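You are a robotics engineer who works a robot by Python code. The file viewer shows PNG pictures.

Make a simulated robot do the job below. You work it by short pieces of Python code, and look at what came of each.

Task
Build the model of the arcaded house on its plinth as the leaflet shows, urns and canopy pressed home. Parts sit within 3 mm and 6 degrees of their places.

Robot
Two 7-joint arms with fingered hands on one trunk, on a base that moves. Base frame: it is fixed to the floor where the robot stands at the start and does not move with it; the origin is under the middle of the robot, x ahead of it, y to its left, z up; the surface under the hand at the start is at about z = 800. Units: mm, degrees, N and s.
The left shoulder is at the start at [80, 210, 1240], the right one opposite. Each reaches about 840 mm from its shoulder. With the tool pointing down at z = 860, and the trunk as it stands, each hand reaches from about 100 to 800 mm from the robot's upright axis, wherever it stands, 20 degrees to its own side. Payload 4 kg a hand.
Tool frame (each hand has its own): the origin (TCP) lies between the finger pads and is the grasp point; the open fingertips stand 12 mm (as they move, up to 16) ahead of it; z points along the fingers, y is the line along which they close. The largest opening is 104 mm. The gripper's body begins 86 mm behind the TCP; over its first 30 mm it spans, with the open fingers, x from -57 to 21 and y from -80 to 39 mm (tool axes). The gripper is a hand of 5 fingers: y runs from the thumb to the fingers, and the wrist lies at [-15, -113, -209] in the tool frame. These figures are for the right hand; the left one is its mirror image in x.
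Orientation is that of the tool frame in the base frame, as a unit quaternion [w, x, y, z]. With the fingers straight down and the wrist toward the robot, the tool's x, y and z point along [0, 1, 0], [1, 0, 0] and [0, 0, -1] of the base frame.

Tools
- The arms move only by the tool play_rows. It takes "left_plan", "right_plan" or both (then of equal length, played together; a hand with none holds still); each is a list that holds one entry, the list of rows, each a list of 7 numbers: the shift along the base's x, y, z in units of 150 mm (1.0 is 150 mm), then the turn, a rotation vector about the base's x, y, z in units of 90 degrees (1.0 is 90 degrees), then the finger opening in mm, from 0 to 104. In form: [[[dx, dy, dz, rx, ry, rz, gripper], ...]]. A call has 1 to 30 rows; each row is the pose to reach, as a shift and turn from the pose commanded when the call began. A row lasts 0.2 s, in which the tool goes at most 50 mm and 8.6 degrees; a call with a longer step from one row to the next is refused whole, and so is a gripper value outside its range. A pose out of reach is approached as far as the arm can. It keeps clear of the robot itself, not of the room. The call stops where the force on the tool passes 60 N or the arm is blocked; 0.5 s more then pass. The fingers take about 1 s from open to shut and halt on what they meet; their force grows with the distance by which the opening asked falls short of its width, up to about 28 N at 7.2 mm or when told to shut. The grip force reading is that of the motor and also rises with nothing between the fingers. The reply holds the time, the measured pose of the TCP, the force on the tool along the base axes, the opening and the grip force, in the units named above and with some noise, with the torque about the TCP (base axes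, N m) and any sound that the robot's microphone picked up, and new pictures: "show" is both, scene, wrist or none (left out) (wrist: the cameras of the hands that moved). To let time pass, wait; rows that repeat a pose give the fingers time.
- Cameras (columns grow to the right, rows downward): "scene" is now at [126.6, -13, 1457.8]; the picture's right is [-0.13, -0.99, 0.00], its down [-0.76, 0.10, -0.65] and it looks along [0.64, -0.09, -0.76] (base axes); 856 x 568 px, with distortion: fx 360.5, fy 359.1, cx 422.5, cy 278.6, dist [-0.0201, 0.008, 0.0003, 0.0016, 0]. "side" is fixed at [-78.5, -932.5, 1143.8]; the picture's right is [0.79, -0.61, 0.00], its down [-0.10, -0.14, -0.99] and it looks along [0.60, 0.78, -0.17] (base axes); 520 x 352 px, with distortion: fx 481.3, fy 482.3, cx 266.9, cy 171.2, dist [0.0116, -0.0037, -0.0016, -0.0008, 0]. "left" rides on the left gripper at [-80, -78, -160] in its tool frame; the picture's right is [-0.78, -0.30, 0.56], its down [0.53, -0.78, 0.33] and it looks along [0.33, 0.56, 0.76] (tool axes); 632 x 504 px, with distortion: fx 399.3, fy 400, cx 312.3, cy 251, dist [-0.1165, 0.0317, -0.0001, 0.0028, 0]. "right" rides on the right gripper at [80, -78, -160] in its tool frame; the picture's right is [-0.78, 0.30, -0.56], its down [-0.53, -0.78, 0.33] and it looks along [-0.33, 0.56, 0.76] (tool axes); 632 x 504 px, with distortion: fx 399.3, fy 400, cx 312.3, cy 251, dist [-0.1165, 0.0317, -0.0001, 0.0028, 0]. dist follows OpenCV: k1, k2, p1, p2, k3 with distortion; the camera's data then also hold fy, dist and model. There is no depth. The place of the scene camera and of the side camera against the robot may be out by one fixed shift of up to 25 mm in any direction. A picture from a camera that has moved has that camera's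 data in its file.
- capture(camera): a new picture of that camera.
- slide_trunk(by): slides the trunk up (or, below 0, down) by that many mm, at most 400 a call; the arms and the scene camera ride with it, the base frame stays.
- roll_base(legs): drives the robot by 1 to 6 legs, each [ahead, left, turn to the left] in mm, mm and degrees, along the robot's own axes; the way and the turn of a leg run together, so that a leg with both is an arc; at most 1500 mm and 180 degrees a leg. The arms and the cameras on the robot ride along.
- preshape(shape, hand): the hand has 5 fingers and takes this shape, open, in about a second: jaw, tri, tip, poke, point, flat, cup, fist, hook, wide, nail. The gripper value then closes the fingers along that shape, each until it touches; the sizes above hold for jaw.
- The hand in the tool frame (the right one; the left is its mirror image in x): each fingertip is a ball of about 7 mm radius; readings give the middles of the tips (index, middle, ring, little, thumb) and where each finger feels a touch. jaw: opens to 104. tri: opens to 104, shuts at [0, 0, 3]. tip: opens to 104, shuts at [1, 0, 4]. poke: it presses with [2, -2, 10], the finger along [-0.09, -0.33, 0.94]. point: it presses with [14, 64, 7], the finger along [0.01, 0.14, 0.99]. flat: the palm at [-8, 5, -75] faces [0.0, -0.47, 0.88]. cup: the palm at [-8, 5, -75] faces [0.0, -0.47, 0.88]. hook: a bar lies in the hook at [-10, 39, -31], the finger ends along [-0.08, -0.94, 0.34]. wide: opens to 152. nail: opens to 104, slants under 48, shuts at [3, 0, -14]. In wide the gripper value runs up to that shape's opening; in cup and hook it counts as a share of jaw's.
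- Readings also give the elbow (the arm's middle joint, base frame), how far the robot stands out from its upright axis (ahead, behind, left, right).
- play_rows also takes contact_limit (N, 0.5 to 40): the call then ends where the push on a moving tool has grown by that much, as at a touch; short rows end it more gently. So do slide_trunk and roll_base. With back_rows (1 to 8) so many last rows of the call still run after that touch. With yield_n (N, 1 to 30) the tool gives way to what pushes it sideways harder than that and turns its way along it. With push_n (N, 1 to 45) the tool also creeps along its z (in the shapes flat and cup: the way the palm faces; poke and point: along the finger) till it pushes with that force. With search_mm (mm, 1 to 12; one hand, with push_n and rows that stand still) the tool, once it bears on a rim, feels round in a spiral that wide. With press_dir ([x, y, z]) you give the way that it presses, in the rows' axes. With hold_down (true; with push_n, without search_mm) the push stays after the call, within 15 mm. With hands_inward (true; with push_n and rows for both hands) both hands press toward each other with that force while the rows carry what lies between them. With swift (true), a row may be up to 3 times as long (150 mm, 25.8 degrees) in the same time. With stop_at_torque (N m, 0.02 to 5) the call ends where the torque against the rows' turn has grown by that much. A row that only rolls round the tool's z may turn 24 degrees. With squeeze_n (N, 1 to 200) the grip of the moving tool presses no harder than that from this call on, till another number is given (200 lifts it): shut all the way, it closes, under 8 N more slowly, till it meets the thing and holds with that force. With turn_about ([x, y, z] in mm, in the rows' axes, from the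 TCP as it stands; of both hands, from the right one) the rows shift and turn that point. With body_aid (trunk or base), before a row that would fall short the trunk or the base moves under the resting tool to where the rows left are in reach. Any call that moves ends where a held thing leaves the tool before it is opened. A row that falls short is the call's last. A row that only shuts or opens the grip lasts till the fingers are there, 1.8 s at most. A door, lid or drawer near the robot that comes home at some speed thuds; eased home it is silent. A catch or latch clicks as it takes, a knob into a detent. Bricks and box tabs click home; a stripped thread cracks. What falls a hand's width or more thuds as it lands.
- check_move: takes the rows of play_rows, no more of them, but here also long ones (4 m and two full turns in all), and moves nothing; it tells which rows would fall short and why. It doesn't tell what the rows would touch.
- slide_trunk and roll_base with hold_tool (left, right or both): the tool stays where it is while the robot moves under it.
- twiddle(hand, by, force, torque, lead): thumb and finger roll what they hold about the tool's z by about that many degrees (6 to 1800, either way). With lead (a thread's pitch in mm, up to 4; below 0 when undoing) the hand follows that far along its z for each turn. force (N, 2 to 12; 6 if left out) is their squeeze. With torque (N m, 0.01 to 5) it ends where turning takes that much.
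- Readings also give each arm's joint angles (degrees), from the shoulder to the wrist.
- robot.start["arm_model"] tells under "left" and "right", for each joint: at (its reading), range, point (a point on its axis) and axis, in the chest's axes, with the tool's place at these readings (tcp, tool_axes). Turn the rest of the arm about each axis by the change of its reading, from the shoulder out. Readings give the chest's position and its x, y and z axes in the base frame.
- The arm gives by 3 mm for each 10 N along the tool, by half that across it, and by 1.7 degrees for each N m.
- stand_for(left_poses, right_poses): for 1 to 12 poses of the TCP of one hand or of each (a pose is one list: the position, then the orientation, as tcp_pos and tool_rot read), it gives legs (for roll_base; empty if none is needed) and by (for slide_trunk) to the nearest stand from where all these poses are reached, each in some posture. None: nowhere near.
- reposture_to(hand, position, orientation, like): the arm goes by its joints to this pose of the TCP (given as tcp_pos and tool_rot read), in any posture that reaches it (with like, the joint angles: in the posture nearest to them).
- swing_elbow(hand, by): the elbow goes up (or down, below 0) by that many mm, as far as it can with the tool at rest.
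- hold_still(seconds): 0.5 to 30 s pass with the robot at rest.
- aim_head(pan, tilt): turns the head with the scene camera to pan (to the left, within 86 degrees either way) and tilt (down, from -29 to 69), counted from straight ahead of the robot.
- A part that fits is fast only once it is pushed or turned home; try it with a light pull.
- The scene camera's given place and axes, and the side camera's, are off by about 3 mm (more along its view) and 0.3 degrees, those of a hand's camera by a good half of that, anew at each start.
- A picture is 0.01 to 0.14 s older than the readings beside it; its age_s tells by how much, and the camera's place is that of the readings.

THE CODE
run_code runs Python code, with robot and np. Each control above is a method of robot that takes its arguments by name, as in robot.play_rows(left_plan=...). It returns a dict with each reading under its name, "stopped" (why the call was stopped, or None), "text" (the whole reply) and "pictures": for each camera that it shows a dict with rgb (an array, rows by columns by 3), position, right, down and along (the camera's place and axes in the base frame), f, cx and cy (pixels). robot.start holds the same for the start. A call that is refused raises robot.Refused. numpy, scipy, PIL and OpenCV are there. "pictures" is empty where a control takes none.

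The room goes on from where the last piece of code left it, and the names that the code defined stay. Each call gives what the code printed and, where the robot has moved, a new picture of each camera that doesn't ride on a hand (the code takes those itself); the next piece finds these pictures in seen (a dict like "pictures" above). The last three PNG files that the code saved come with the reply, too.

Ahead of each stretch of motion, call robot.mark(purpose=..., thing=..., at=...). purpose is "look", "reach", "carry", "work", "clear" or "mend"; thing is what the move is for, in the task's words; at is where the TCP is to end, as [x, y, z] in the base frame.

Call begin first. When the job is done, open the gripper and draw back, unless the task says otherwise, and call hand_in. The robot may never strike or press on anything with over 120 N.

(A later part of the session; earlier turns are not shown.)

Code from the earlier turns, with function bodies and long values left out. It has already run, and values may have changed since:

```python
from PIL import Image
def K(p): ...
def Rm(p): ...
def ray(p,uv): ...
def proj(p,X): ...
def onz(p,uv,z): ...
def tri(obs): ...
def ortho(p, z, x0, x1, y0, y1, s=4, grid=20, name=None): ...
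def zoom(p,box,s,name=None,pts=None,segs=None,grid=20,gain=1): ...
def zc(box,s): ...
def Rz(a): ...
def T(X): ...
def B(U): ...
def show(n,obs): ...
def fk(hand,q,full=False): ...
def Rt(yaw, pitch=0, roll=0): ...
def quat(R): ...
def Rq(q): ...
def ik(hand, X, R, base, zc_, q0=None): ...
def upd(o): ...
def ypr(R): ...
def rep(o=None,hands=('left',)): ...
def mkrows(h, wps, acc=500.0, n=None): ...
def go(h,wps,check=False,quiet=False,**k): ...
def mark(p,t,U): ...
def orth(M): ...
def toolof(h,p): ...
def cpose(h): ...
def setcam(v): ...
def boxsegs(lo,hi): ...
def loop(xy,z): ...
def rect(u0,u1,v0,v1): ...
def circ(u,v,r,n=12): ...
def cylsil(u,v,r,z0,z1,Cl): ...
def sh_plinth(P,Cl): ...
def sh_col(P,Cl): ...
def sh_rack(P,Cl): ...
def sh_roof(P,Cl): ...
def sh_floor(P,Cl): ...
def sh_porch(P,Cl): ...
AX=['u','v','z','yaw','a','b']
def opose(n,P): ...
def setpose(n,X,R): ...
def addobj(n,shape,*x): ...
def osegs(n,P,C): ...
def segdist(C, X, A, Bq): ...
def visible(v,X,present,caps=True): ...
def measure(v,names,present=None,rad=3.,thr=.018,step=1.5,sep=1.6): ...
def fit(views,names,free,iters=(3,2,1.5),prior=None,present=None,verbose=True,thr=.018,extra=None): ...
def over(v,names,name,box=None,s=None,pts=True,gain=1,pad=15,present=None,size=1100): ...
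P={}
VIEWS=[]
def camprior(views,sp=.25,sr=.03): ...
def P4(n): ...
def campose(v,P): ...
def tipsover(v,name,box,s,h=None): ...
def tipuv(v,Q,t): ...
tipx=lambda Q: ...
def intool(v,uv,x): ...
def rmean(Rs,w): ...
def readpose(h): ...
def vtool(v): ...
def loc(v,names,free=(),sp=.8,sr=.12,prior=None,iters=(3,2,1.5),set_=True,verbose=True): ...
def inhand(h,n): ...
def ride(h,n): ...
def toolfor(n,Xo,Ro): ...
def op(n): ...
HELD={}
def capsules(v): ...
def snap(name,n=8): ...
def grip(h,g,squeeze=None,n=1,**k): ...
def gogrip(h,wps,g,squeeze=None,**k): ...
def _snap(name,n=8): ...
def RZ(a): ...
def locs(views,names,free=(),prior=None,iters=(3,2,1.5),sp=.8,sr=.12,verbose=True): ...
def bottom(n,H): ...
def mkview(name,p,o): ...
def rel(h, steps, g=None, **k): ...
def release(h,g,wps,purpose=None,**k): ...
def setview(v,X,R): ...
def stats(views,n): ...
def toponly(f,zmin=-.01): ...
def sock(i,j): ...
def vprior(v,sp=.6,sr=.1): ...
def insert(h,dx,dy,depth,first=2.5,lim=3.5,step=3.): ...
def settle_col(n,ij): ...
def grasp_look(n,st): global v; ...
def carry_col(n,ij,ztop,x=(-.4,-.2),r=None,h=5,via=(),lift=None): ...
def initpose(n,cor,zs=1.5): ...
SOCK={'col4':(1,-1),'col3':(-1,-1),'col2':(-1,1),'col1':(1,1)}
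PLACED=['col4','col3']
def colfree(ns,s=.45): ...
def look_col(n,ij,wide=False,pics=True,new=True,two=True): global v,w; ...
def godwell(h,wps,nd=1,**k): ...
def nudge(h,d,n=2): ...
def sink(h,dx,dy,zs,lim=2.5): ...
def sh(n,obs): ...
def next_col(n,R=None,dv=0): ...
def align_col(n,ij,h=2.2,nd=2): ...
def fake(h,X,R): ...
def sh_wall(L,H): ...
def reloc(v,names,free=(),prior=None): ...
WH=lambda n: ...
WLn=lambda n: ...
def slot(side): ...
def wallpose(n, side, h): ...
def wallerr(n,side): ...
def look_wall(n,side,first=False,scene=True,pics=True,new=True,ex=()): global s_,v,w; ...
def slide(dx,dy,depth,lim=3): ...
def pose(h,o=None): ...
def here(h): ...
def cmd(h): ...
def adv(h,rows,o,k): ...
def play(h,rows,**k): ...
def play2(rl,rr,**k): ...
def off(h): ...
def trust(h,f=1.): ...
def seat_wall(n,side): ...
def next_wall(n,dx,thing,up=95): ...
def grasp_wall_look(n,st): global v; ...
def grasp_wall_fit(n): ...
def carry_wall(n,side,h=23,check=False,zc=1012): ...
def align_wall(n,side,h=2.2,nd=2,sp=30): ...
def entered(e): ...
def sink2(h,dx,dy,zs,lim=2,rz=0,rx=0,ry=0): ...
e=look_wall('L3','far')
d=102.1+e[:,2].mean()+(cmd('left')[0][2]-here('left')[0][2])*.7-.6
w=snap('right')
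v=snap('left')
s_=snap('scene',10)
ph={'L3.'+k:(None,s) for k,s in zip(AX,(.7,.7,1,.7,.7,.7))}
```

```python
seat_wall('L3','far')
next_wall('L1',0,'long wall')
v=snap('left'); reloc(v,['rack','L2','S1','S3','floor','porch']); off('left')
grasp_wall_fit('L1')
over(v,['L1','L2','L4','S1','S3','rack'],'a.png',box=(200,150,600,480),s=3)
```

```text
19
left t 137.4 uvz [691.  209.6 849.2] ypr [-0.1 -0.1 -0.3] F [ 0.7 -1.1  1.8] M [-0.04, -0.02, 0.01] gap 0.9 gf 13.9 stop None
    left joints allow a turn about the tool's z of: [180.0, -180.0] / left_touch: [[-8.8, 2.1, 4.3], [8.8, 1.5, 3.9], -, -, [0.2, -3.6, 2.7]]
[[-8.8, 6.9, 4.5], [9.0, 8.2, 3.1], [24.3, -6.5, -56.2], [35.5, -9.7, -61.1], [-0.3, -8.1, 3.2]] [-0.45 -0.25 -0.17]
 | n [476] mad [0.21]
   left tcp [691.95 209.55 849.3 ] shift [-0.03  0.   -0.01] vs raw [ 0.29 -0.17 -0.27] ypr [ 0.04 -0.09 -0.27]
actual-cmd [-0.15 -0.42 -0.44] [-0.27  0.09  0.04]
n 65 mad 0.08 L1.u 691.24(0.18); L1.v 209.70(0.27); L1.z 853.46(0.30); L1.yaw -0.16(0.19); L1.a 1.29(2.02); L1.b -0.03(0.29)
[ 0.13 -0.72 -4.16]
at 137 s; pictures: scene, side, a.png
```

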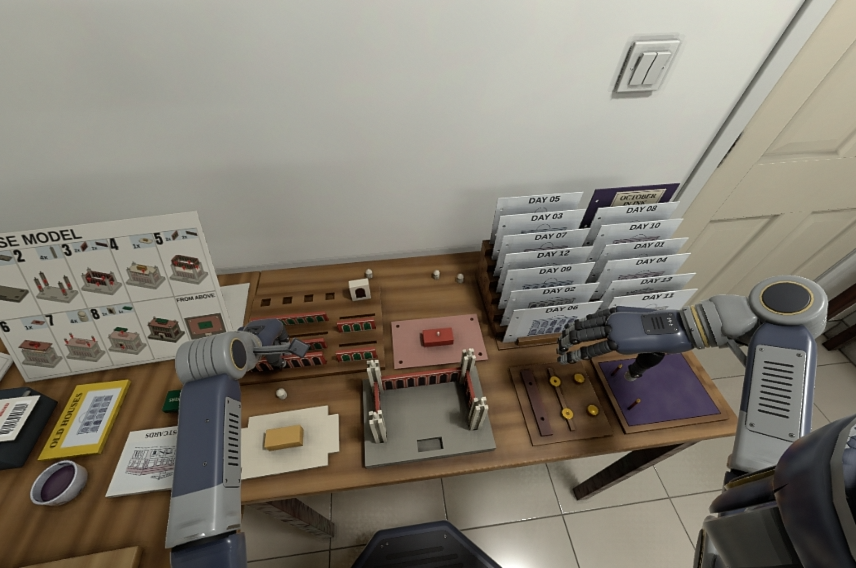

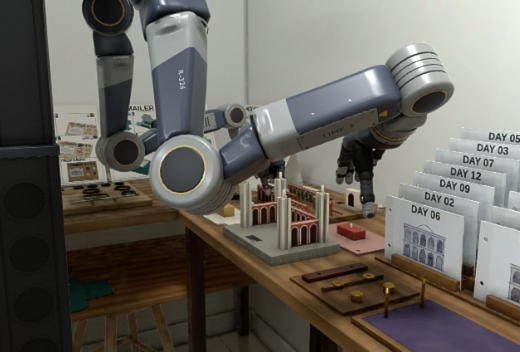

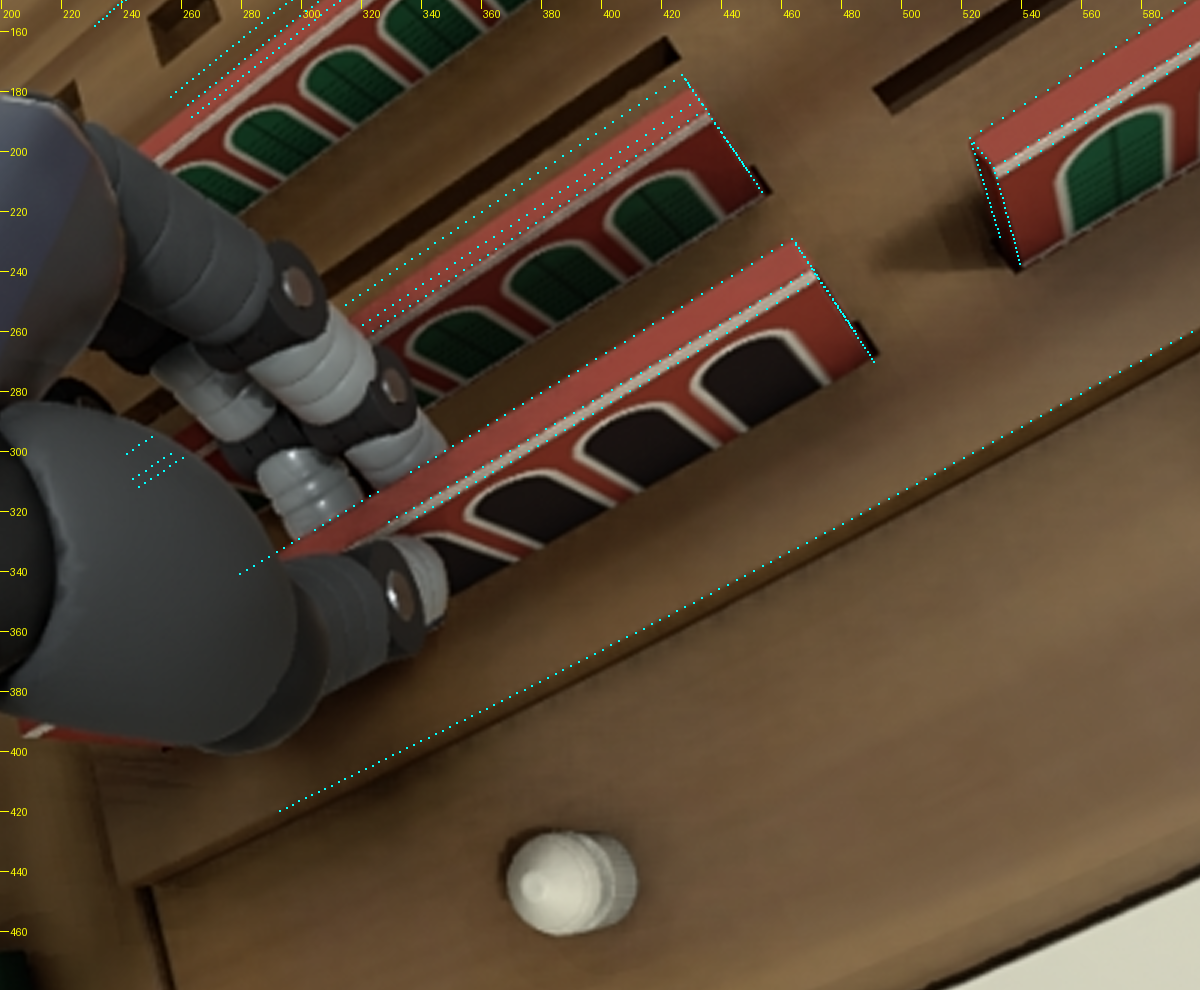

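```python
vA=v; s_=snap('scene',12)
def leanfit(n,u0,views,tries=(-6,-4.5,-3,-1.5,0,1.5,3,4.5)):
    best=None; z0=P[n+'.z']; v0=P[n+'.v']; Hh=WH(n)
    for d in tries:
        P.update({n+'.u':u0+d,n+'.a':np.degrees(d/(Hh-5)),n+'.z':z0,n+'.v':v0,n+'.yaw':0.,n+'.b':0.})
        fit(views,[n],[n],iters=(2.5,2,1.5),verbose=False,prior={n+'.z':(z0,.3),n+'.v':(v0,.6),n+'.b':(0,.2),n+'.yaw':(0,.4),n+'.a':(P[n+'.a'],1.5)})
        sc=sum(np.exp(-(m[4]/.4)**2)*m[3] for x in views for m in x['ms'] if m[0]==n)
        if best is None or sc>best[0]: best=(sc,op(n))
    for k,a in zip(AX,best[1]): P[n+'.'+k]=float(a)
    print(n,round(best[0],2),best[1])
leanfit('L2',727.4,[v]); leanfit('L4',799,[v]); leanfit('S1',691.3,[v]); leanfit('S3',763,[v])
over(v,['L1','L2','L4','S1','S3'],'b.png',box=(230,30,630,350),s=3)
carry_wall('L1','near')
e=look_wall('L1','near',first=True,ex=['L3','S2','S4'])
```

```text
L2 41.63 [724.83 209.45 849.77  -0.02  -4.    -0.  ]
L4 60.9 [792.88 209.18 849.94  -0.01  -8.17  -0.  ]
S1 72.32 [691.3   65.05 850.12   0.03   0.24  -0.  ]
S3 147.48 [763.16  64.65 850.03   0.06   0.12   0.01]
left t 141.3 uvz [526.3 -58.5 991.3] ypr [ 0.2  0.5 -0.3] F [ 0.1 -0.3  0.1] M [-0.04, -0.01, 0.0] gap 0.0 gf 14.0 stop None
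    left joints allow a turn about the tool's z of: [270.0, -170.0] / left_mean force: [-0.11, -0.18, -0.33] / left_touch: [[-8.8, 1.8, 4.5], [8.7, 2.4, 4.0], -, -, [0.3, -2.6, 3.0]]
[-0.58  2.04  0.98] [-53.1, 14.0, -10.3, 115.3, -32.0, -107.1, 47.8]
L1.u 524.88(0.35); L1.v -59.16(1.14); L1.z 994.96(0.56); L1.yaw -1.28(0.12); L1.a 0.91(0.15); L1.b 0.05(0.26); col4.u 616.32(0.09); col4.v -144.62(0.09); col4.yaw 0.78(0.30); col3.u 526.28(0.08); col3.v -145.14(0.08); col3.yaw -0.27(0.24); col2.u 525.68(0.08); col2.v 24.81(0.14); col2.yaw -0.35(0.31); col1.u 615.55(0.10); col1.v 25.32(0.14); col1.yaw -0.25(0.35) | n [1226, 1803, 118] mad [0.17, 0.15, 0.1]
   left tcp [525.16 -58.35 990.22] shift [ 0.03 -0.08  0.12] vs raw [-1.03 -0.09 -0.39] ypr [ 0.3   0.69 -0.27]
   right tcp [ 545.85 -335.39  965.21] shift [ 0.22 -0.05 -0.  ] vs raw [ 0.4  -0.36  0.86] ypr [72.16 13.94 -0.2 ]
    left 84 mad 0.19
    right 178 mad 0.16
    scene 0 
ends (across, along, height): -x [-3.92  1.17 24.16]  +x [ 0.16  0.97 24.23] yaw -1.48 lean 0.91 roll 0.05
inhand [-0.83 -0.22 -4.74]
at 141 s; pictures: scene, side, b.png, a.png
```

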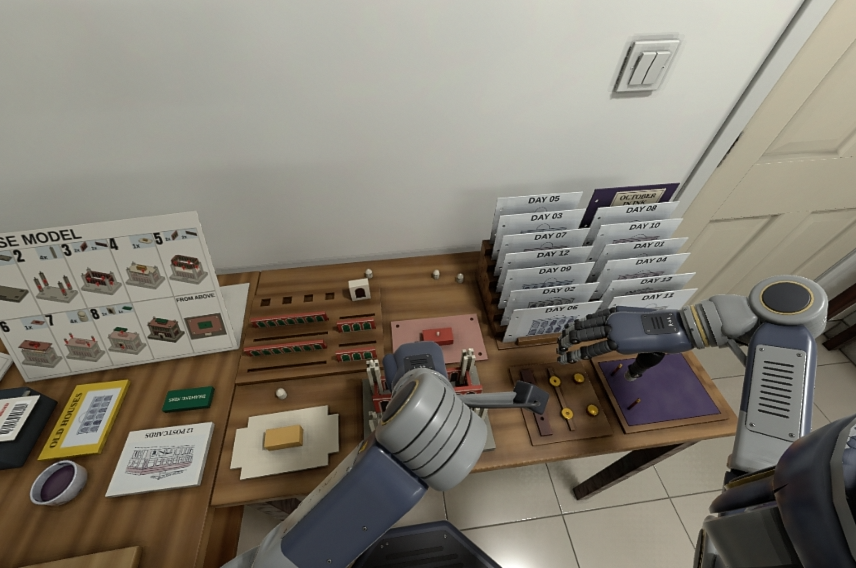

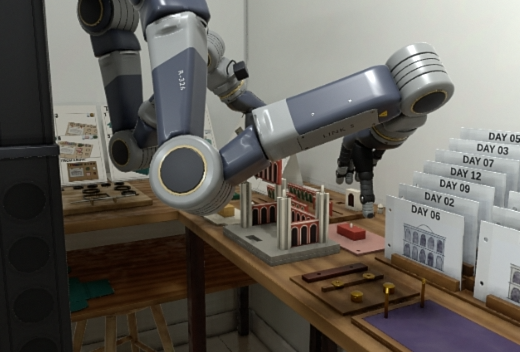

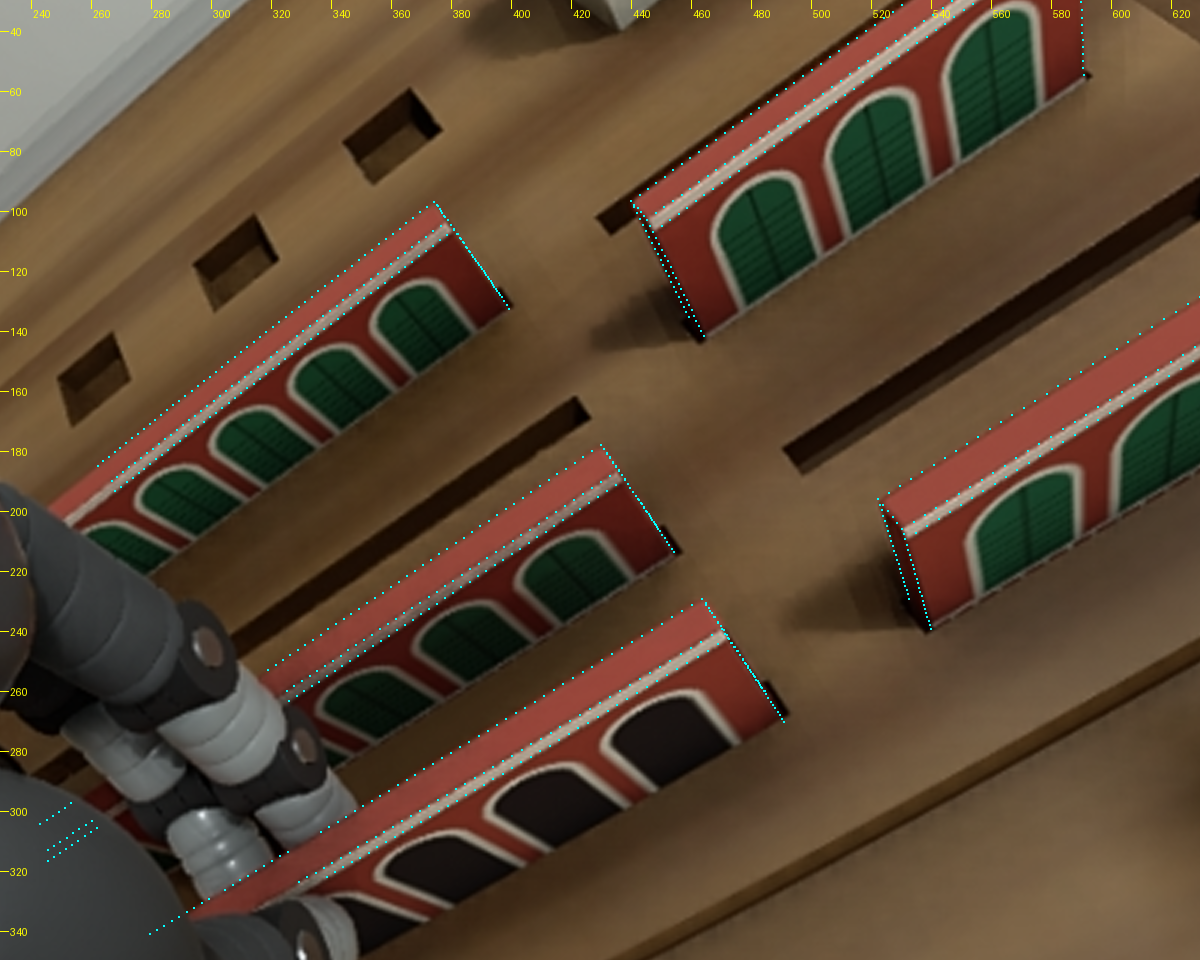

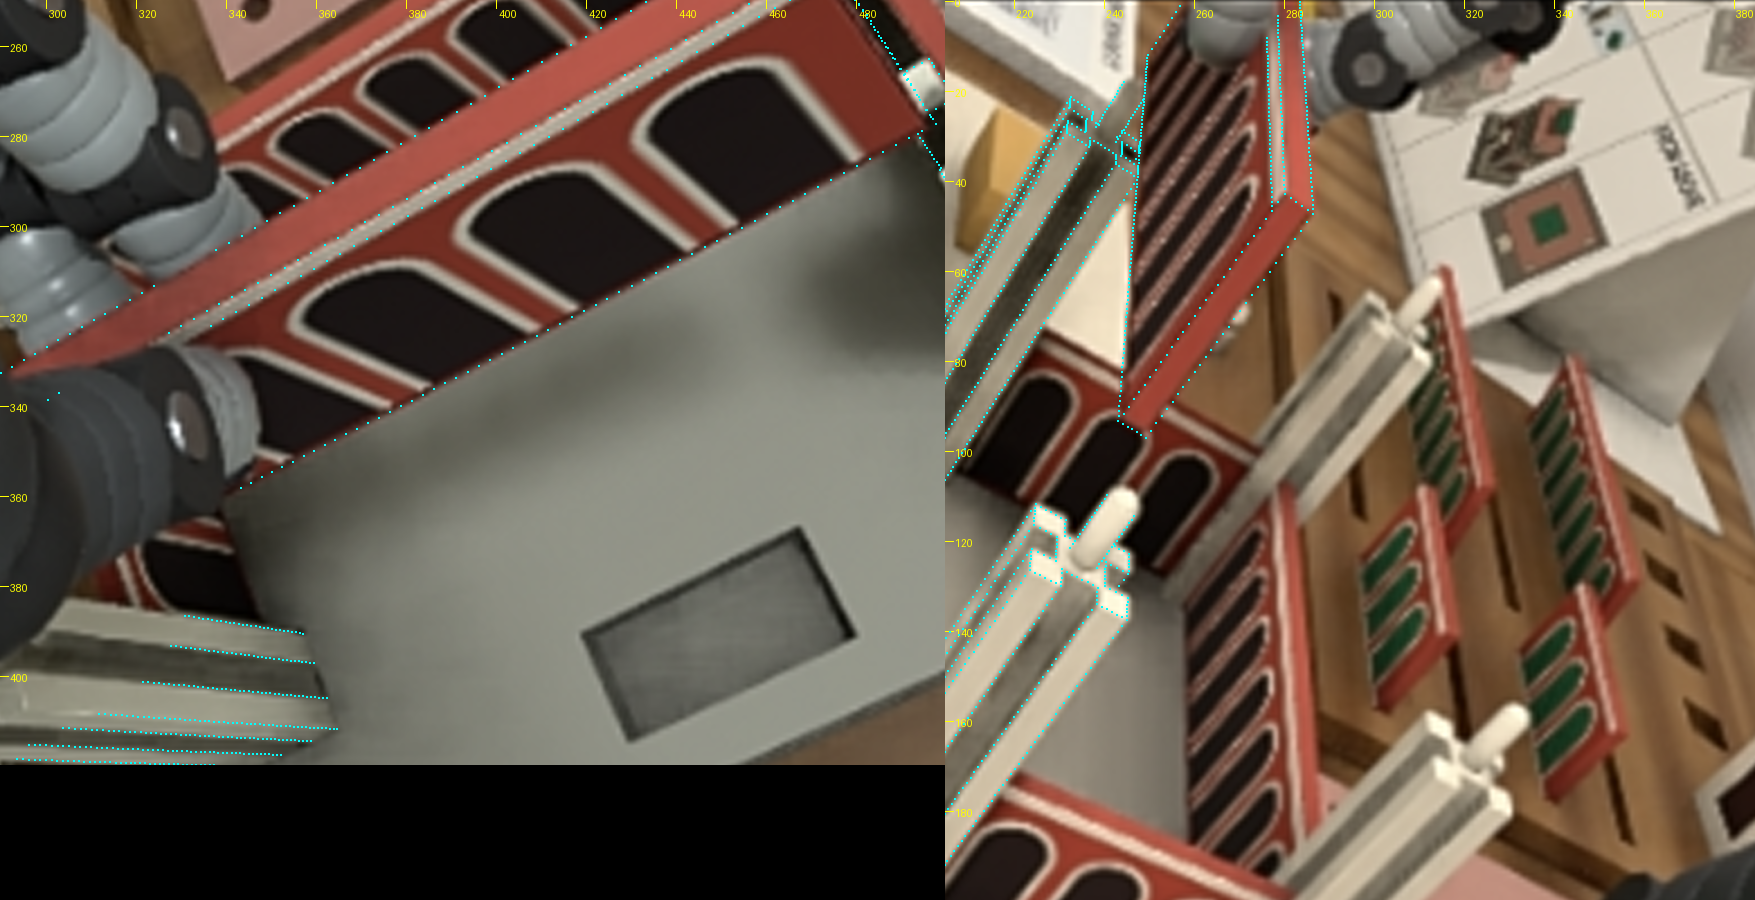

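```python
off('left'); trust('left')
align_wall('L1','near')
e=look_wall('L1','near',ex=['L3','S2','S4']); off('left')
```

```text
actual-cmd [-1.61  1.95  0.59] [-0.03  0.52 -0.07]
left t 142.6 uvz [527.6 -59.  968.1] ypr [ 1.5  1.7 -0.4] F [ 0.9  0.1 -0.1] M [0.01, -0.03, -0.02] gap 0.0 gf 13.9 stop None
    left joints allow a turn about the tool's z of: [270.0, -160.0] / left_mean force: [-0.13, -0.22, -0.59] / left_touch: [[-9.2, 2.5, 3.9], [9.5, 2.0, 4.2], -, -, [0.2, -3.0, 2.5]]
target [526.31 -59.36 968.23] [ 1.78  1.59 -0.34]
L1.u 527.72(0.25); L1.v -60.58(0.72); L1.z 971.98(0.40); L1.yaw 0.22(0.11); L1.a -0.19(0.15); L1.b 0.20(0.23); col4.u 616.34(0.09); col4.v -144.66(0.08); col4.yaw 0.62(0.29); col3.u 526.30(0.08); col3.v -145.16(0.08); col3.yaw -0.26(0.24); col2.u 525.68(0.09); col2.v 24.85(0.14); col2.yaw -0.38(0.33); col1.u 615.52(0.10); col1.v 25.37(0.14); col1.yaw -0.34(0.35) | n [1184, 1737, 212] mad [0.19, 0.15, 0.13]
   left tcp [528.1  -59.7  967.22] shift [ 0.01 -0.01  0.03] vs raw [ 0.18 -0.33  0.26] ypr [ 1.66  1.87 -0.39]
   right tcp [ 545.94 -335.52  965.2 ] shift [ 0.04 -0.05 -0.03] vs raw [ 0.45 -0.5   0.84] ypr [72.17 13.95 -0.19]
    left 70 mad 0.20
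    right 171 mad 0.18
    scene 0 
ends (across, along, height): -x [ 1.91 -0.16  0.96]  +x [ 1.88 -0.37  1.45] yaw 0.01 lean -0.19 roll 0.20
inhand [-0.9  -0.25 -4.76]
actual-cmd [ 1.79 -0.34 -1.01] [-0.04 -0.28 -0.12]
at 143 s; pictures: scene, side, a.png
```

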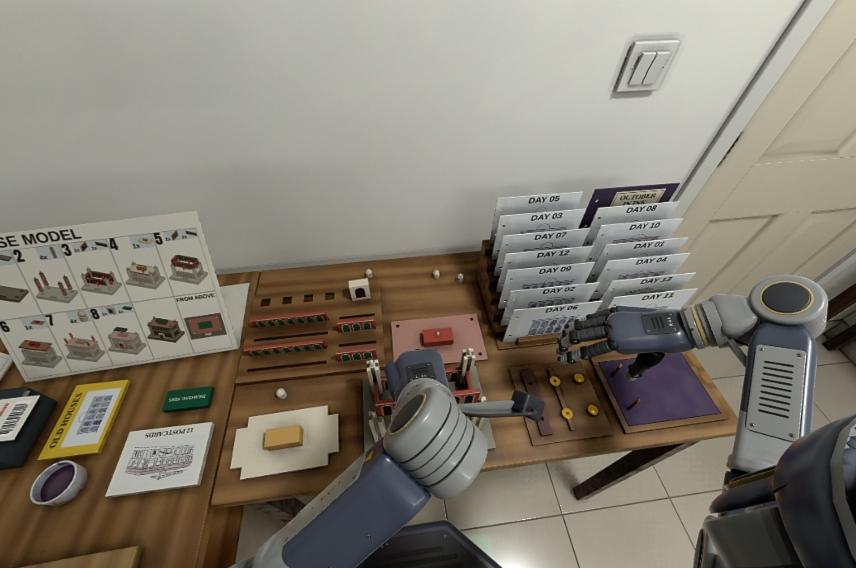

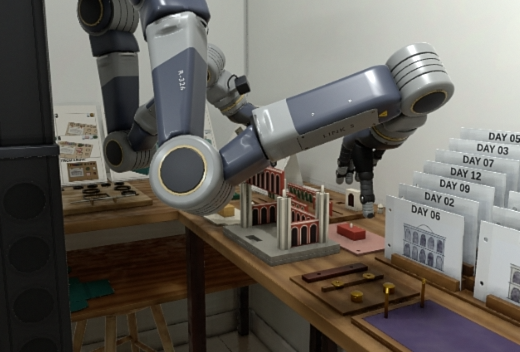

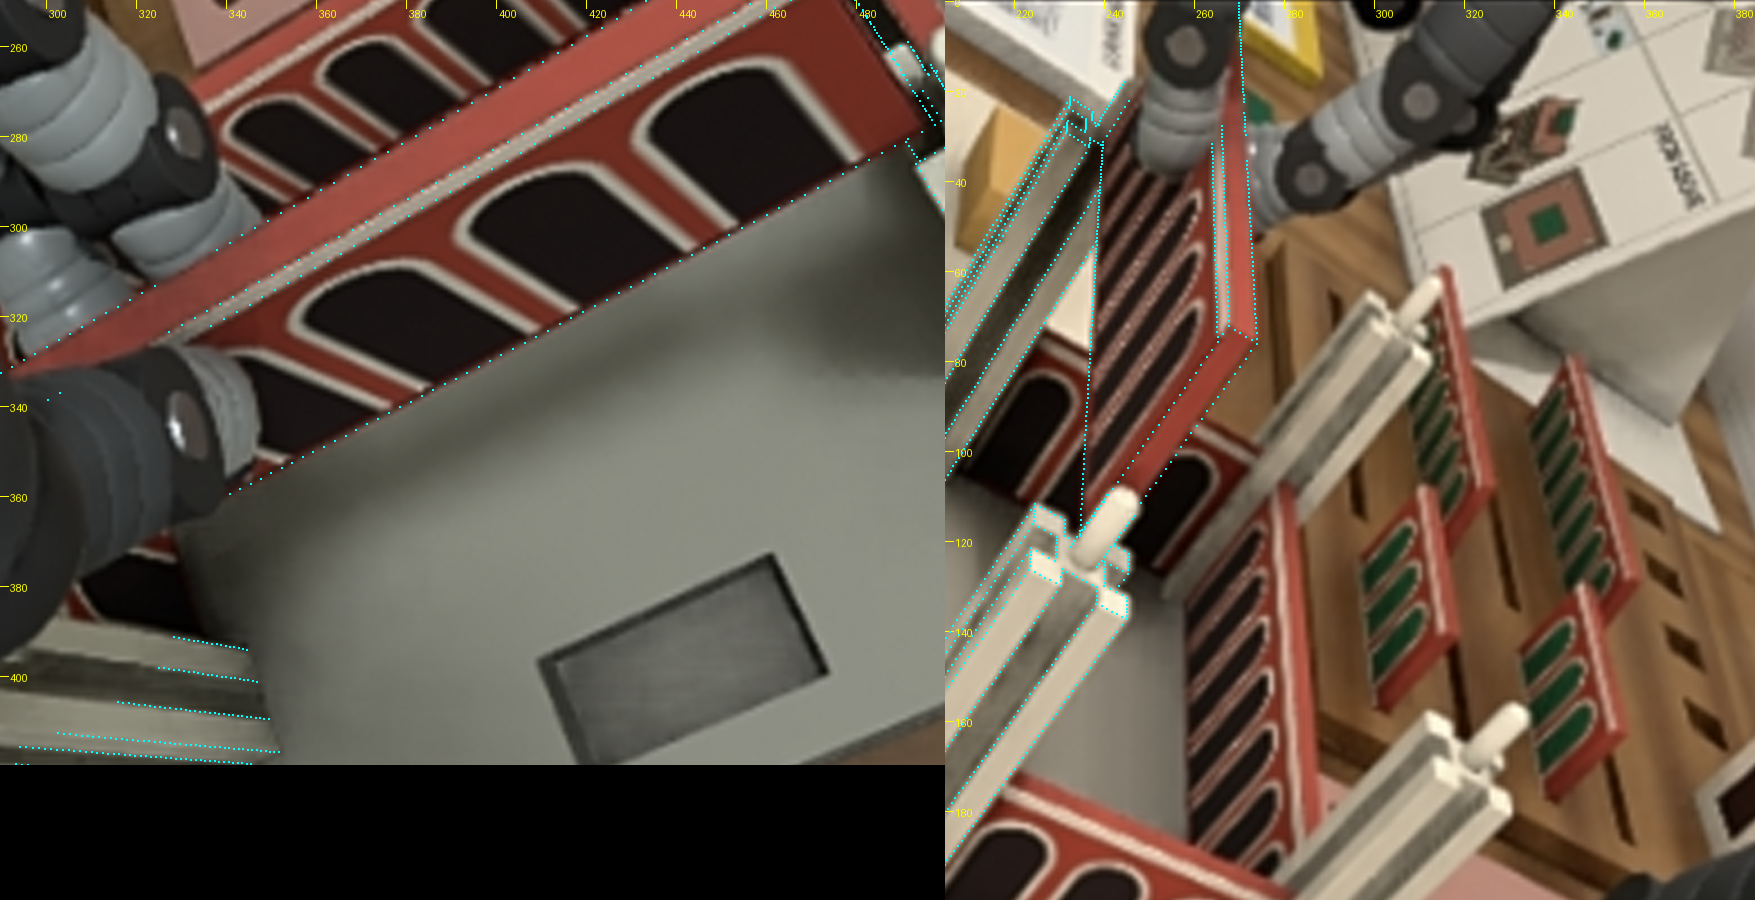

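```python
o=rel('left',[(-1.85,.25,0)]*3)
e=look_wall('L1','near',ex=['L3','S2','S4'],pics=False); off('left')
if np.abs(e[:,0]).max()<.75 and abs(e[:,1].mean())<.9:
    o=sink2('left',-e[:,0].mean()*.6,-e[:,1].mean()*.6,[.4,1.3,2.5,3.9,5.6,7.5],lim=2)
    e=look_wall('L1','near',ex=['L3','S2','S4']); print(entered(e)); off('left')
```

```text
left t 143.3 uvz [526.8 -59.  967.3] ypr [ 1.5  1.7 -0.4] F [ 0.1  0.7 -0.3] M [0.0, 0.03, 0.02] gap 0.0 gf 13.9 stop None
    left joints allow a turn about the tool's z of: [270.0, -20.0] / left_mean force: [-0.2, -0.23, -0.15] / left_touch: [[-9.2, 1.9, 4.2], [9.4, 2.5, 4.0], -, -, [0.5, -2.9, 3.4]]
L1.u 525.70(0.25); L1.v -60.43(0.72); L1.z 972.52(0.41); L1.yaw 0.07(0.14); L1.a -0.41(0.14); L1.b -0.14(0.26); col4.u 616.36(0.09); col4.v -144.67(0.08); col4.yaw 0.49(0.29); col3.u 526.30(0.08); col3.v -145.17(0.08); col3.yaw -0.24(0.24); col2.u 525.66(0.09); col2.v 24.89(0.14); col2.yaw -0.40(0.33); col1.u 615.50(0.10); col1.v 25.40(0.14); col1.yaw -0.42(0.35) | n [1196, 1759, 217] mad [0.18, 0.16, 0.13]
   left tcp [526.16 -59.21 967.77] shift [0.01 0.01 0.03] vs raw [-0.54 -0.8   1.23] ypr [ 1.67  1.88 -0.4 ]
   right tcp [ 545.98 -335.5   965.17] shift [ 0.02 -0.02 -0.04] vs raw [ 0.5  -0.52  0.77] ypr [72.18 13.96 -0.19]
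    left 84 mad 0.21
    right 186 mad 0.16
    scene 0 
ends (across, along, height): -x [-0.14 -0.27  1.96]  +x [ 0.28 -0.54  1.53] yaw -0.15 lean -0.41 roll -0.14
inhand [-1.24 -0.34 -4.75]
actual-cmd [ 1.69 -0.1  -0.46] [-0.05 -0.29 -0.12]
left t 144.9 uvz [526.4 -60.1 958. ] ypr [ 1.5  1.7 -0.4] F [ 0.4  0.2 -0.7] M [0.05, -0.02, 0.04] gap 0.0 gf 14.1 stop None
    left joints allow a turn about the tool's z of: [270.0, -160.0] / left_touch: [[-9.7, 1.6, 4.4], [9.0, 3.6, 4.1], -, -, [0.4, -2.7, 2.8]]
L1.u 525.81(0.34); L1.v -60.64(0.88); L1.z 964.06(0.59); L1.yaw -0.62(0.28); L1.a -0.54(0.21); L1.b 0.47(0.51); col4.u 616.47(0.09); col4.v -144.69(0.08); col4.yaw 0.43(0.28); col3.u 525.99(0.09); col3.v -145.14(0.08); col3.yaw -0.11(0.27); col2.u 525.91(0.09); col2.v 24.84(0.14); col2.yaw -0.08(0.33); col1.u 615.50(0.10); col1.v 25.43(0.14); col1.yaw -0.50(0.35) | n [1168, 1674, 251] mad [0.21, 0.21, 0.12]
   left tcp [526.49 -59.53 959.08] shift [ 0.09  0.02 -0.14] vs raw [-0.35  0.51  0.98] ypr [ 1.69  1.84 -0.39]
   right tcp [ 546.7  -335.4   965.08] shift [-0.14 -0.24  0.2 ] vs raw [ 1.23 -0.47  0.68] ypr [72.26 13.94 -0.11]
    left 67 mad 0.46
    right 161 mad 0.42
    scene 0 
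ends (across, along, height): -x [-0.56  0.01 -7.33]  +x [ 1.21 -0.19 -6.09] yaw -0.65 lean -0.54 roll 0.47
inhand [-1.13 -0.55 -4.99]
True
actual-cmd [ 2.07 -0.66 -1.65] [-0.04 -0.25 -0.1 ]
at 145 s; pictures: scene, side, a.png
```

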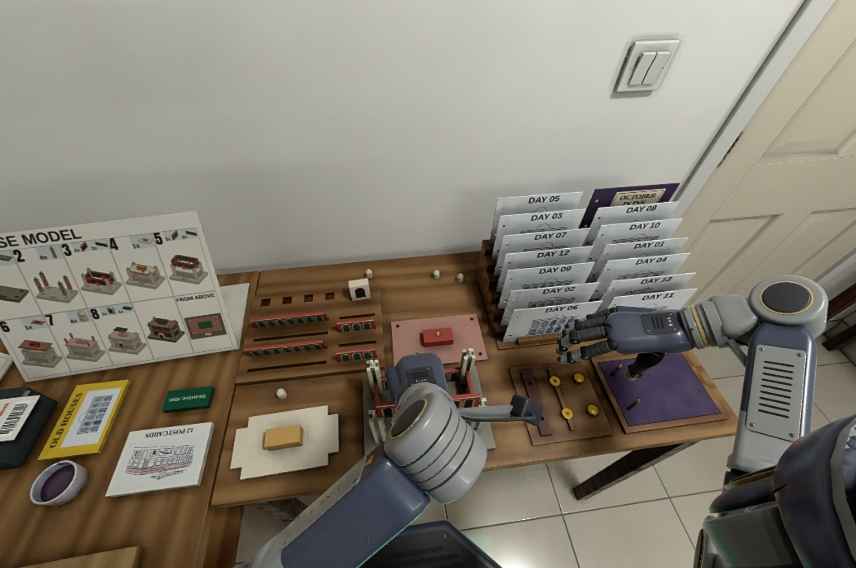

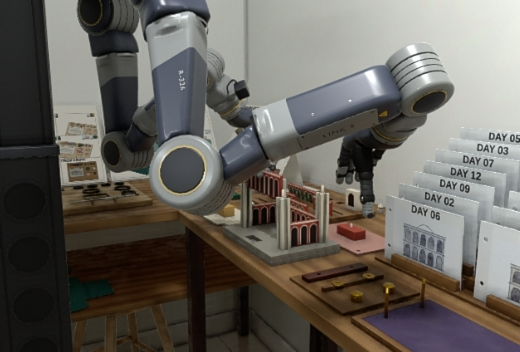

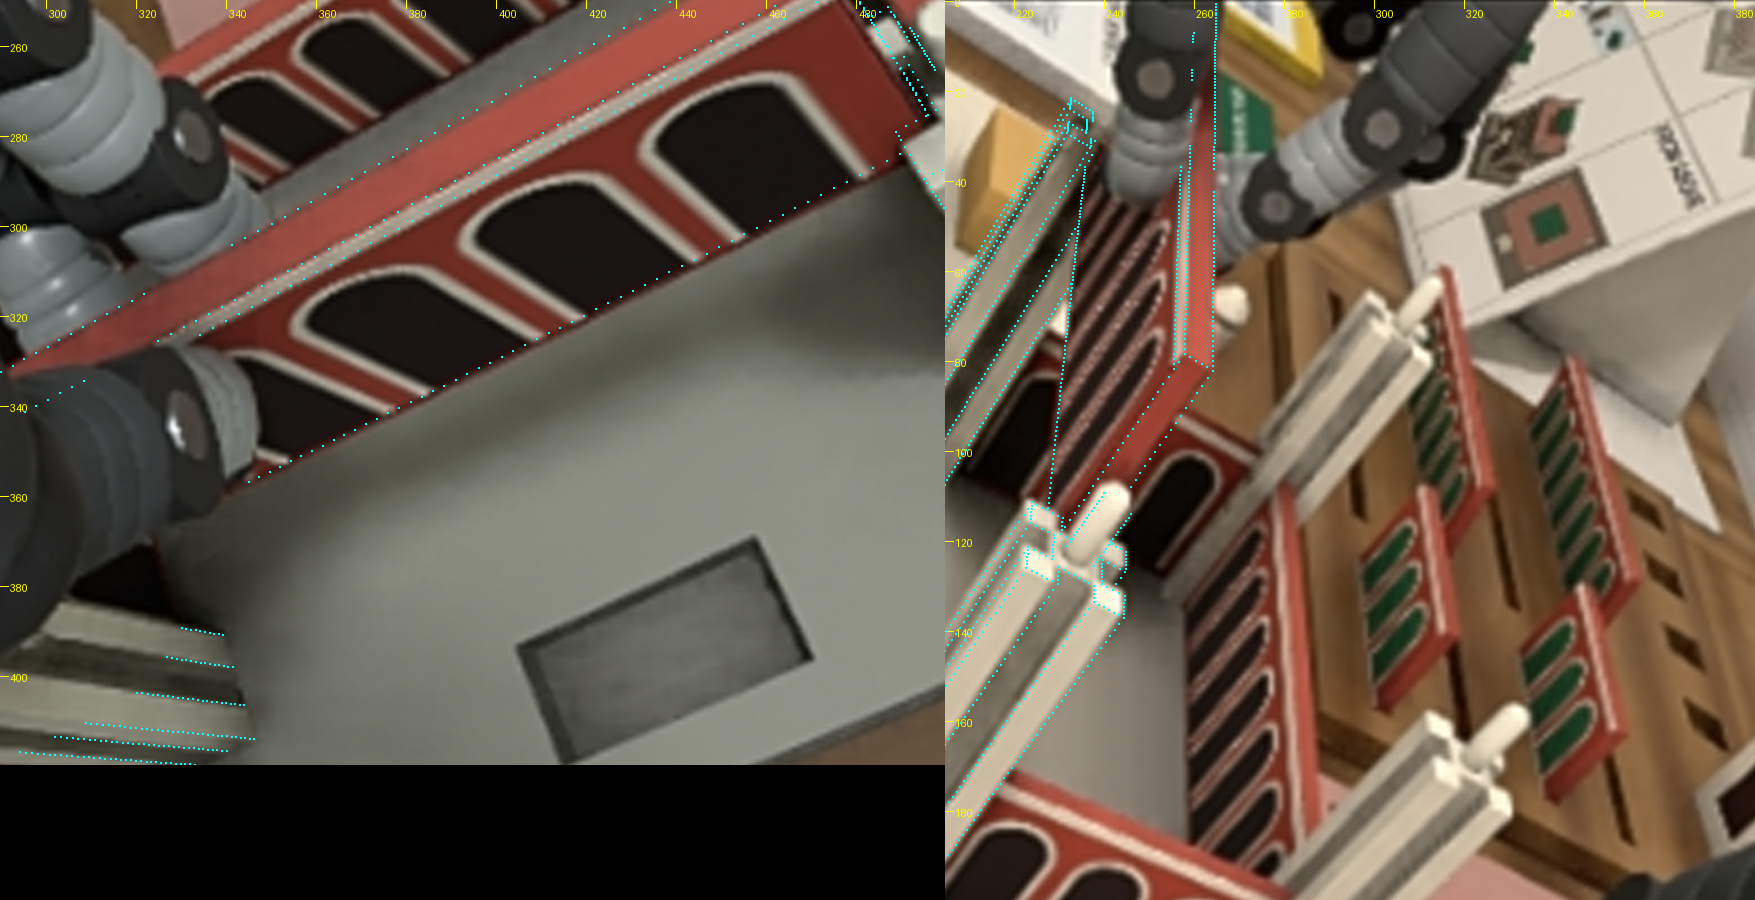

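```python
wprev=VIEWS[-5]; vprev=VIEWS[-6]; print(wprev['name'],vprev['name'])
I=Image.new('RGB',(1600,1000))
I.paste(zoom(wprev,(200,0,280,150),6),(0,0)); I.paste(zoom(w,(200,0,280,150),6),(490,0))
I.paste(zoom(vprev,(460,230,560,310),6),(990,0)); I.paste(zoom(v,(460,230,560,310),6),(990,490)); I.save('a.png')
```

```text
right left
at 145 s; pictures: a.png
```

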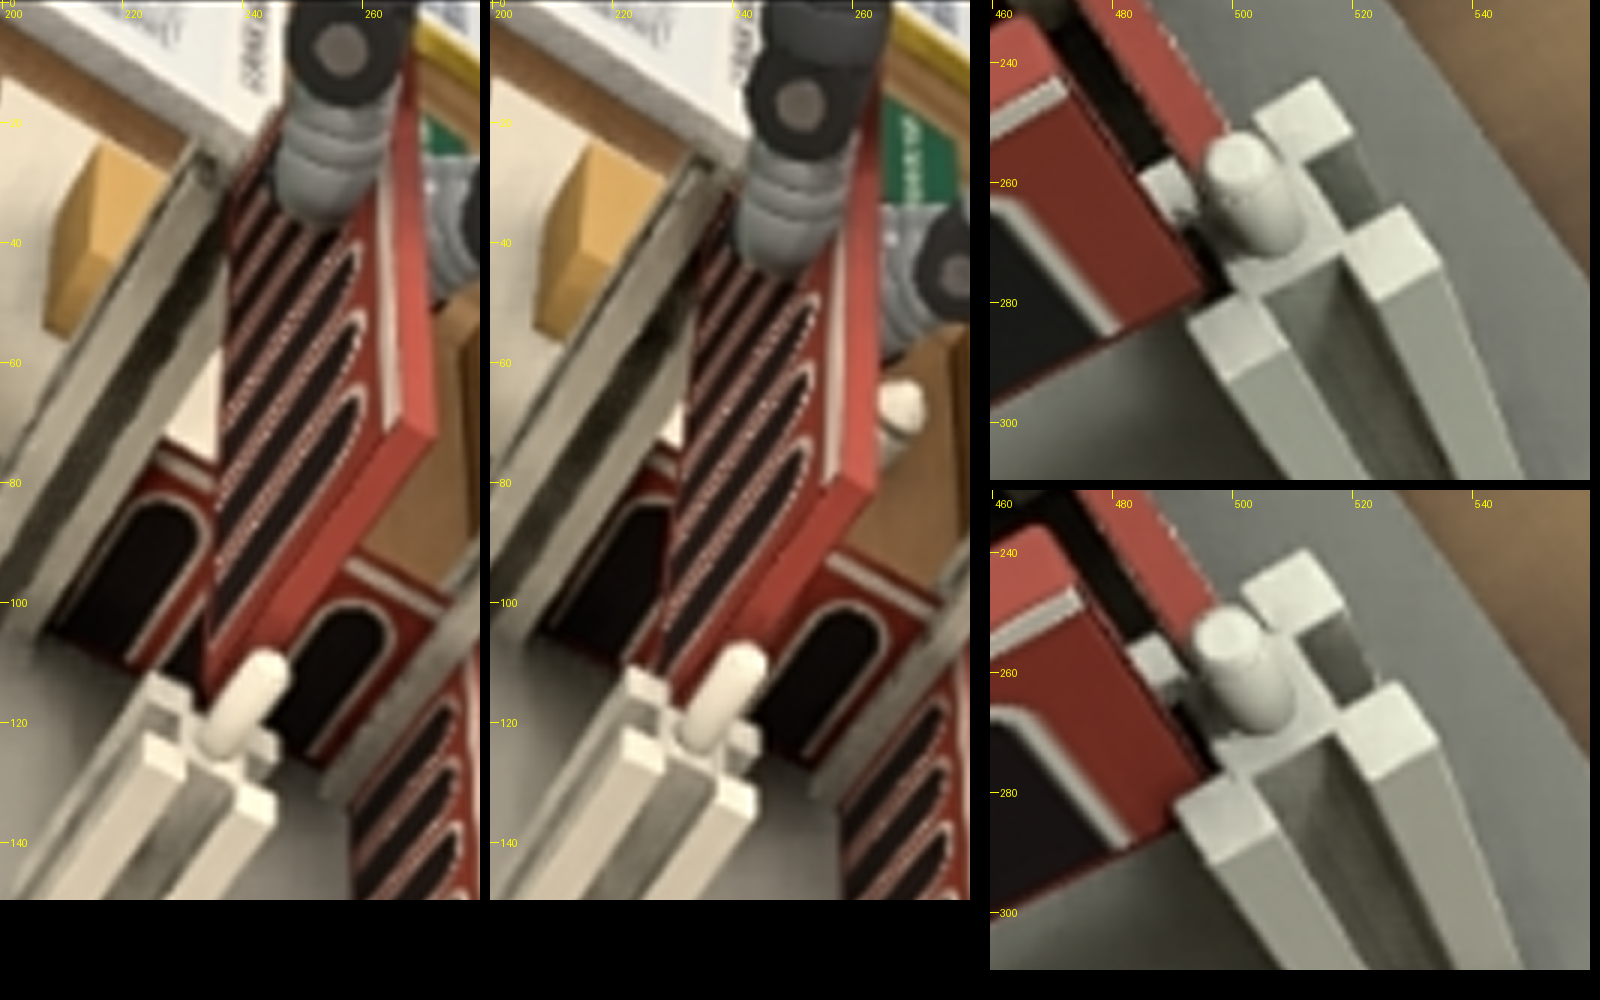

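```python
st=['plinth','roof','L3','S2','S4','col1','col4']
for x in (v,w,s_):
    for i in range(6): pass
for i in range(6): P[w['id']+'.c%d'%i]=P[wprev['id']+'.c%d'%i]
setcam(w)
locs([v,w,s_],st,iters=(3,2,1.5),sp=1.,sr=.12)
for c in ('col2','col3'):
    pr={c+'.u':(P[c+'.u'],2),c+'.v':(P[c+'.v'],1.5),c+'.z':(921.4,.1),c+'.yaw':(0,1),c+'.a':(0,1),c+'.b':(0,1)}
    fit([v,w,s_],[c],[c],iters=(4,3,2,1.5),prior=pr)
ph={'L1.'+k:(None,s) for k,s in zip(AX,(1.5,1.5,1.5,2,2,2))}
P['L1.yaw']=-1.2
fit([v,w],['L1'],['L1'],iters=(4,3,2,1.5,1.2),prior=ph); stats([v,w],'L1'); e=wallerr('L1','near')
I1=over(v,['L1','col2','col3'],None,box=(280,220,560,460),s=4); I2=over(w,['L1','col2','col3'],None,box=(190,0,290,160),s=6)
I=Image.new('RGB',(I1.width+I2.width,max(I1.height,I2.height))); I.paste(I1,(0,0)); I.paste(I2,(I1.width,0)); I.save('a.png')
```

```text
| n [834, 1161, 255] mad [0.19, 0.17, 0.13]
   left tcp [526.45 -59.5  959.15] shift [-0.04  0.03  0.07] vs raw [-0.39  0.54  1.05] ypr [ 1.68  1.83 -0.4 ]
   right tcp [ 546.2  -335.47  965.32] shift [-0.5  -0.08  0.25] vs raw [ 0.73 -0.55  0.92] ypr [72.21 13.92 -0.19]
n 188 mad 0.16 col2.u 527.48(0.28); col2.v 25.48(0.72); col2.z 921.40(0.10); col2.yaw -0.12(0.57); col2.a 0.69(0.25); col2.b 0.37(0.53)
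n 536 mad 0.18 col3.u 524.64(0.06); col3.v -145.07(0.05); col3.z 921.44(0.08); col3.yaw 0.00(0.28); col3.a -1.02(0.07); col3.b -0.10(0.06)
n 257 mad 0.26 L1.u 525.98(0.35); L1.v -60.94(1.05); L1.z 963.91(0.63); L1.yaw -1.10(0.19); L1.a 0.30(0.16); L1.b 0.43(0.38)
    left 84 mad 0.19
    right 173 mad 0.30
ends (across, along, height): -x [-0.52 -0.38 -7.52]  +x [-0.12 -1.16 -6.28] yaw -0.15 lean 0.30 roll 0.43
at 145 s; pictures: a.png
```

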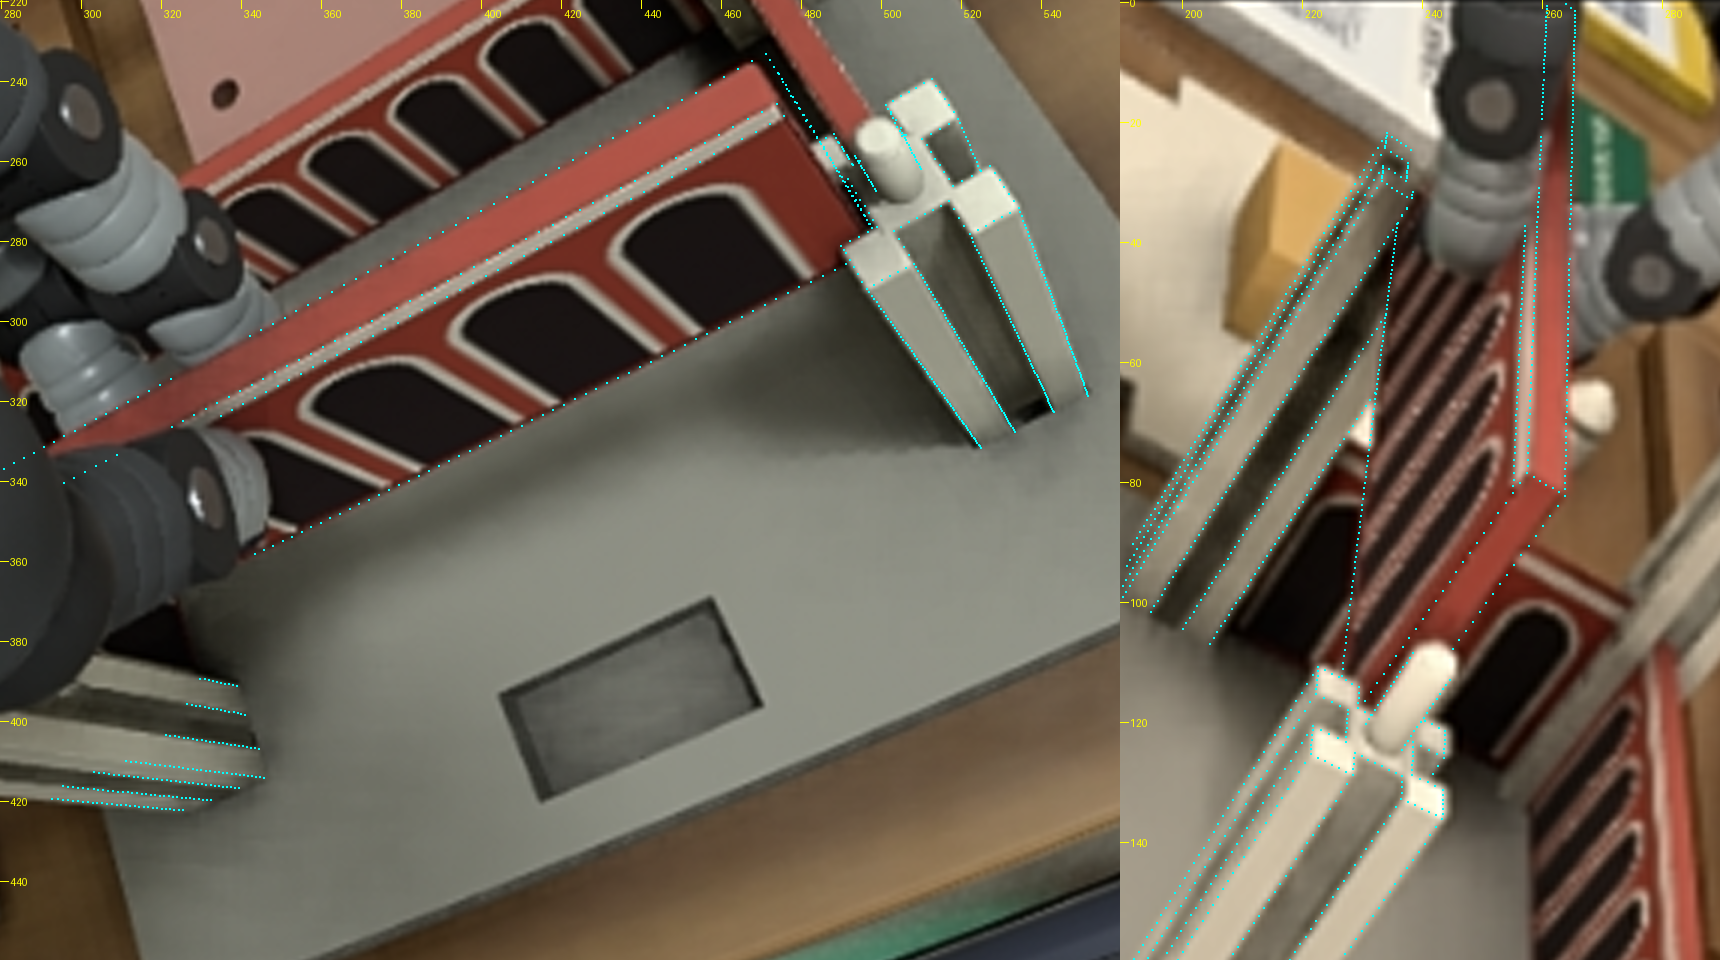

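```python
def slide(dx,dy,depth,lim=3,rz=0,rx=0,ry=0,h='left'):
    zs=list(np.arange(4,depth-7,5.))+[depth-5,depth-2.5,depth-1,depth]
    return rel(h,[(dx*min(1,z/12),dy*min(1,z/12),-z,rx*min(1,z/12),ry*min(1,z/12),rz*min(1,z/12)) for z in zs],contact_limit=lim)
HELD['L1']=inhand('left','L1')
d=102.1-6.9+1.65*.6-.6; print(d)
o=slide(0.0,0.2,d,rz=1.3)
w=snap('right'); v=snap('left'); s_=snap('scene',10)
for c in ('col2','col3'): S=sock(*SOCK[c]); P.update({c+'.u':S[0],c+'.v':S[1],c+'.a':0.,c+'.b':0.})
locs([v,w,s_],st,iters=(4,3,2,1.5),sp=1.,sr=.12); ride('left','L1')
def fitcols(cs,views,s=2):
    for c in cs:
        pr={c+'.u':(P[c+'.u'],s),c+'.v':(P[c+'.v'],s),c+'.z':(921.4,.1),c+'.yaw':(0,1),c+'.a':(0,s/2),c+'.b':(0,s/2)}
        fit(views,[c],[c],iters=(3,2,1.5),prior=pr)
fitcols(['col2','col3'],[v,w,s_])
ph={'L1.'+k:(None,s) for k,s in zip(AX,(.7,.7,1,.7,.7,.7))}
fit([v,w],['L1'],['L1'],iters=(2.5,2,1.5),prior=ph); wallerr('L1','near')
over(w,['L1','col2','col3'],'a.png',box=(160,0,340,240),s=4)
```

```text
95.58999999999999
left t 149.6 uvz [526.2 -61.  865.4] ypr [ 3.1  1.8 -0.4] F [0.2 1.6 1.8] M [-0.03, -0.02, -0.02] gap 0.0 gf 14.4 stop None
    left joints allow a turn about the tool's z of: [260.0, -50.0] / left_touch: [[-7.3, 2.4, 3.6], [8.5, 2.5, 3.9], -, -, [-0.1, -3.5, 2.8]]
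 | n [608, 995, 423] mad [0.22, 0.15, 0.14]
   left tcp [525.52 -60.53 865.08] shift [ 0.27 -0.84  0.19] vs raw [-0.56  0.19  0.45] ypr [ 3.08  1.78 -0.3 ]
   right tcp [ 546.13 -335.56  965.25] shift [-0.07 -0.08 -0.08] vs raw [ 0.67 -0.72  0.85] ypr [72.21 13.97 -0.17]
n 50 mad 0.17 col2.u 525.74(0.40); col2.v 25.07(0.42); col2.z 921.40(0.10); col2.yaw 0.03(0.93); col2.a -0.18(0.46); col2.b 0.26(0.68)
n 691 mad 0.23 col3.u 526.35(0.05); col3.v -145.02(0.03); col3.z 921.46(0.07); col3.yaw 0.13(0.20); col3.a -0.10(0.06); col3.b -0.08(0.04)
n 133 mad 0.19 L1.u 525.33(0.34); L1.v -62.01(0.69); L1.z 869.80(0.68); L1.yaw 0.52(0.26); L1.a -0.29(0.17); L1.b 0.34(0.53)
ends (across, along, height): -x [  -0.04   -1.6  -101.52]  +x [  -0.91   -1.89 -100.53] yaw 0.31 lean -0.29 roll 0.34
at 150 s; pictures: scene, side, a.png
```

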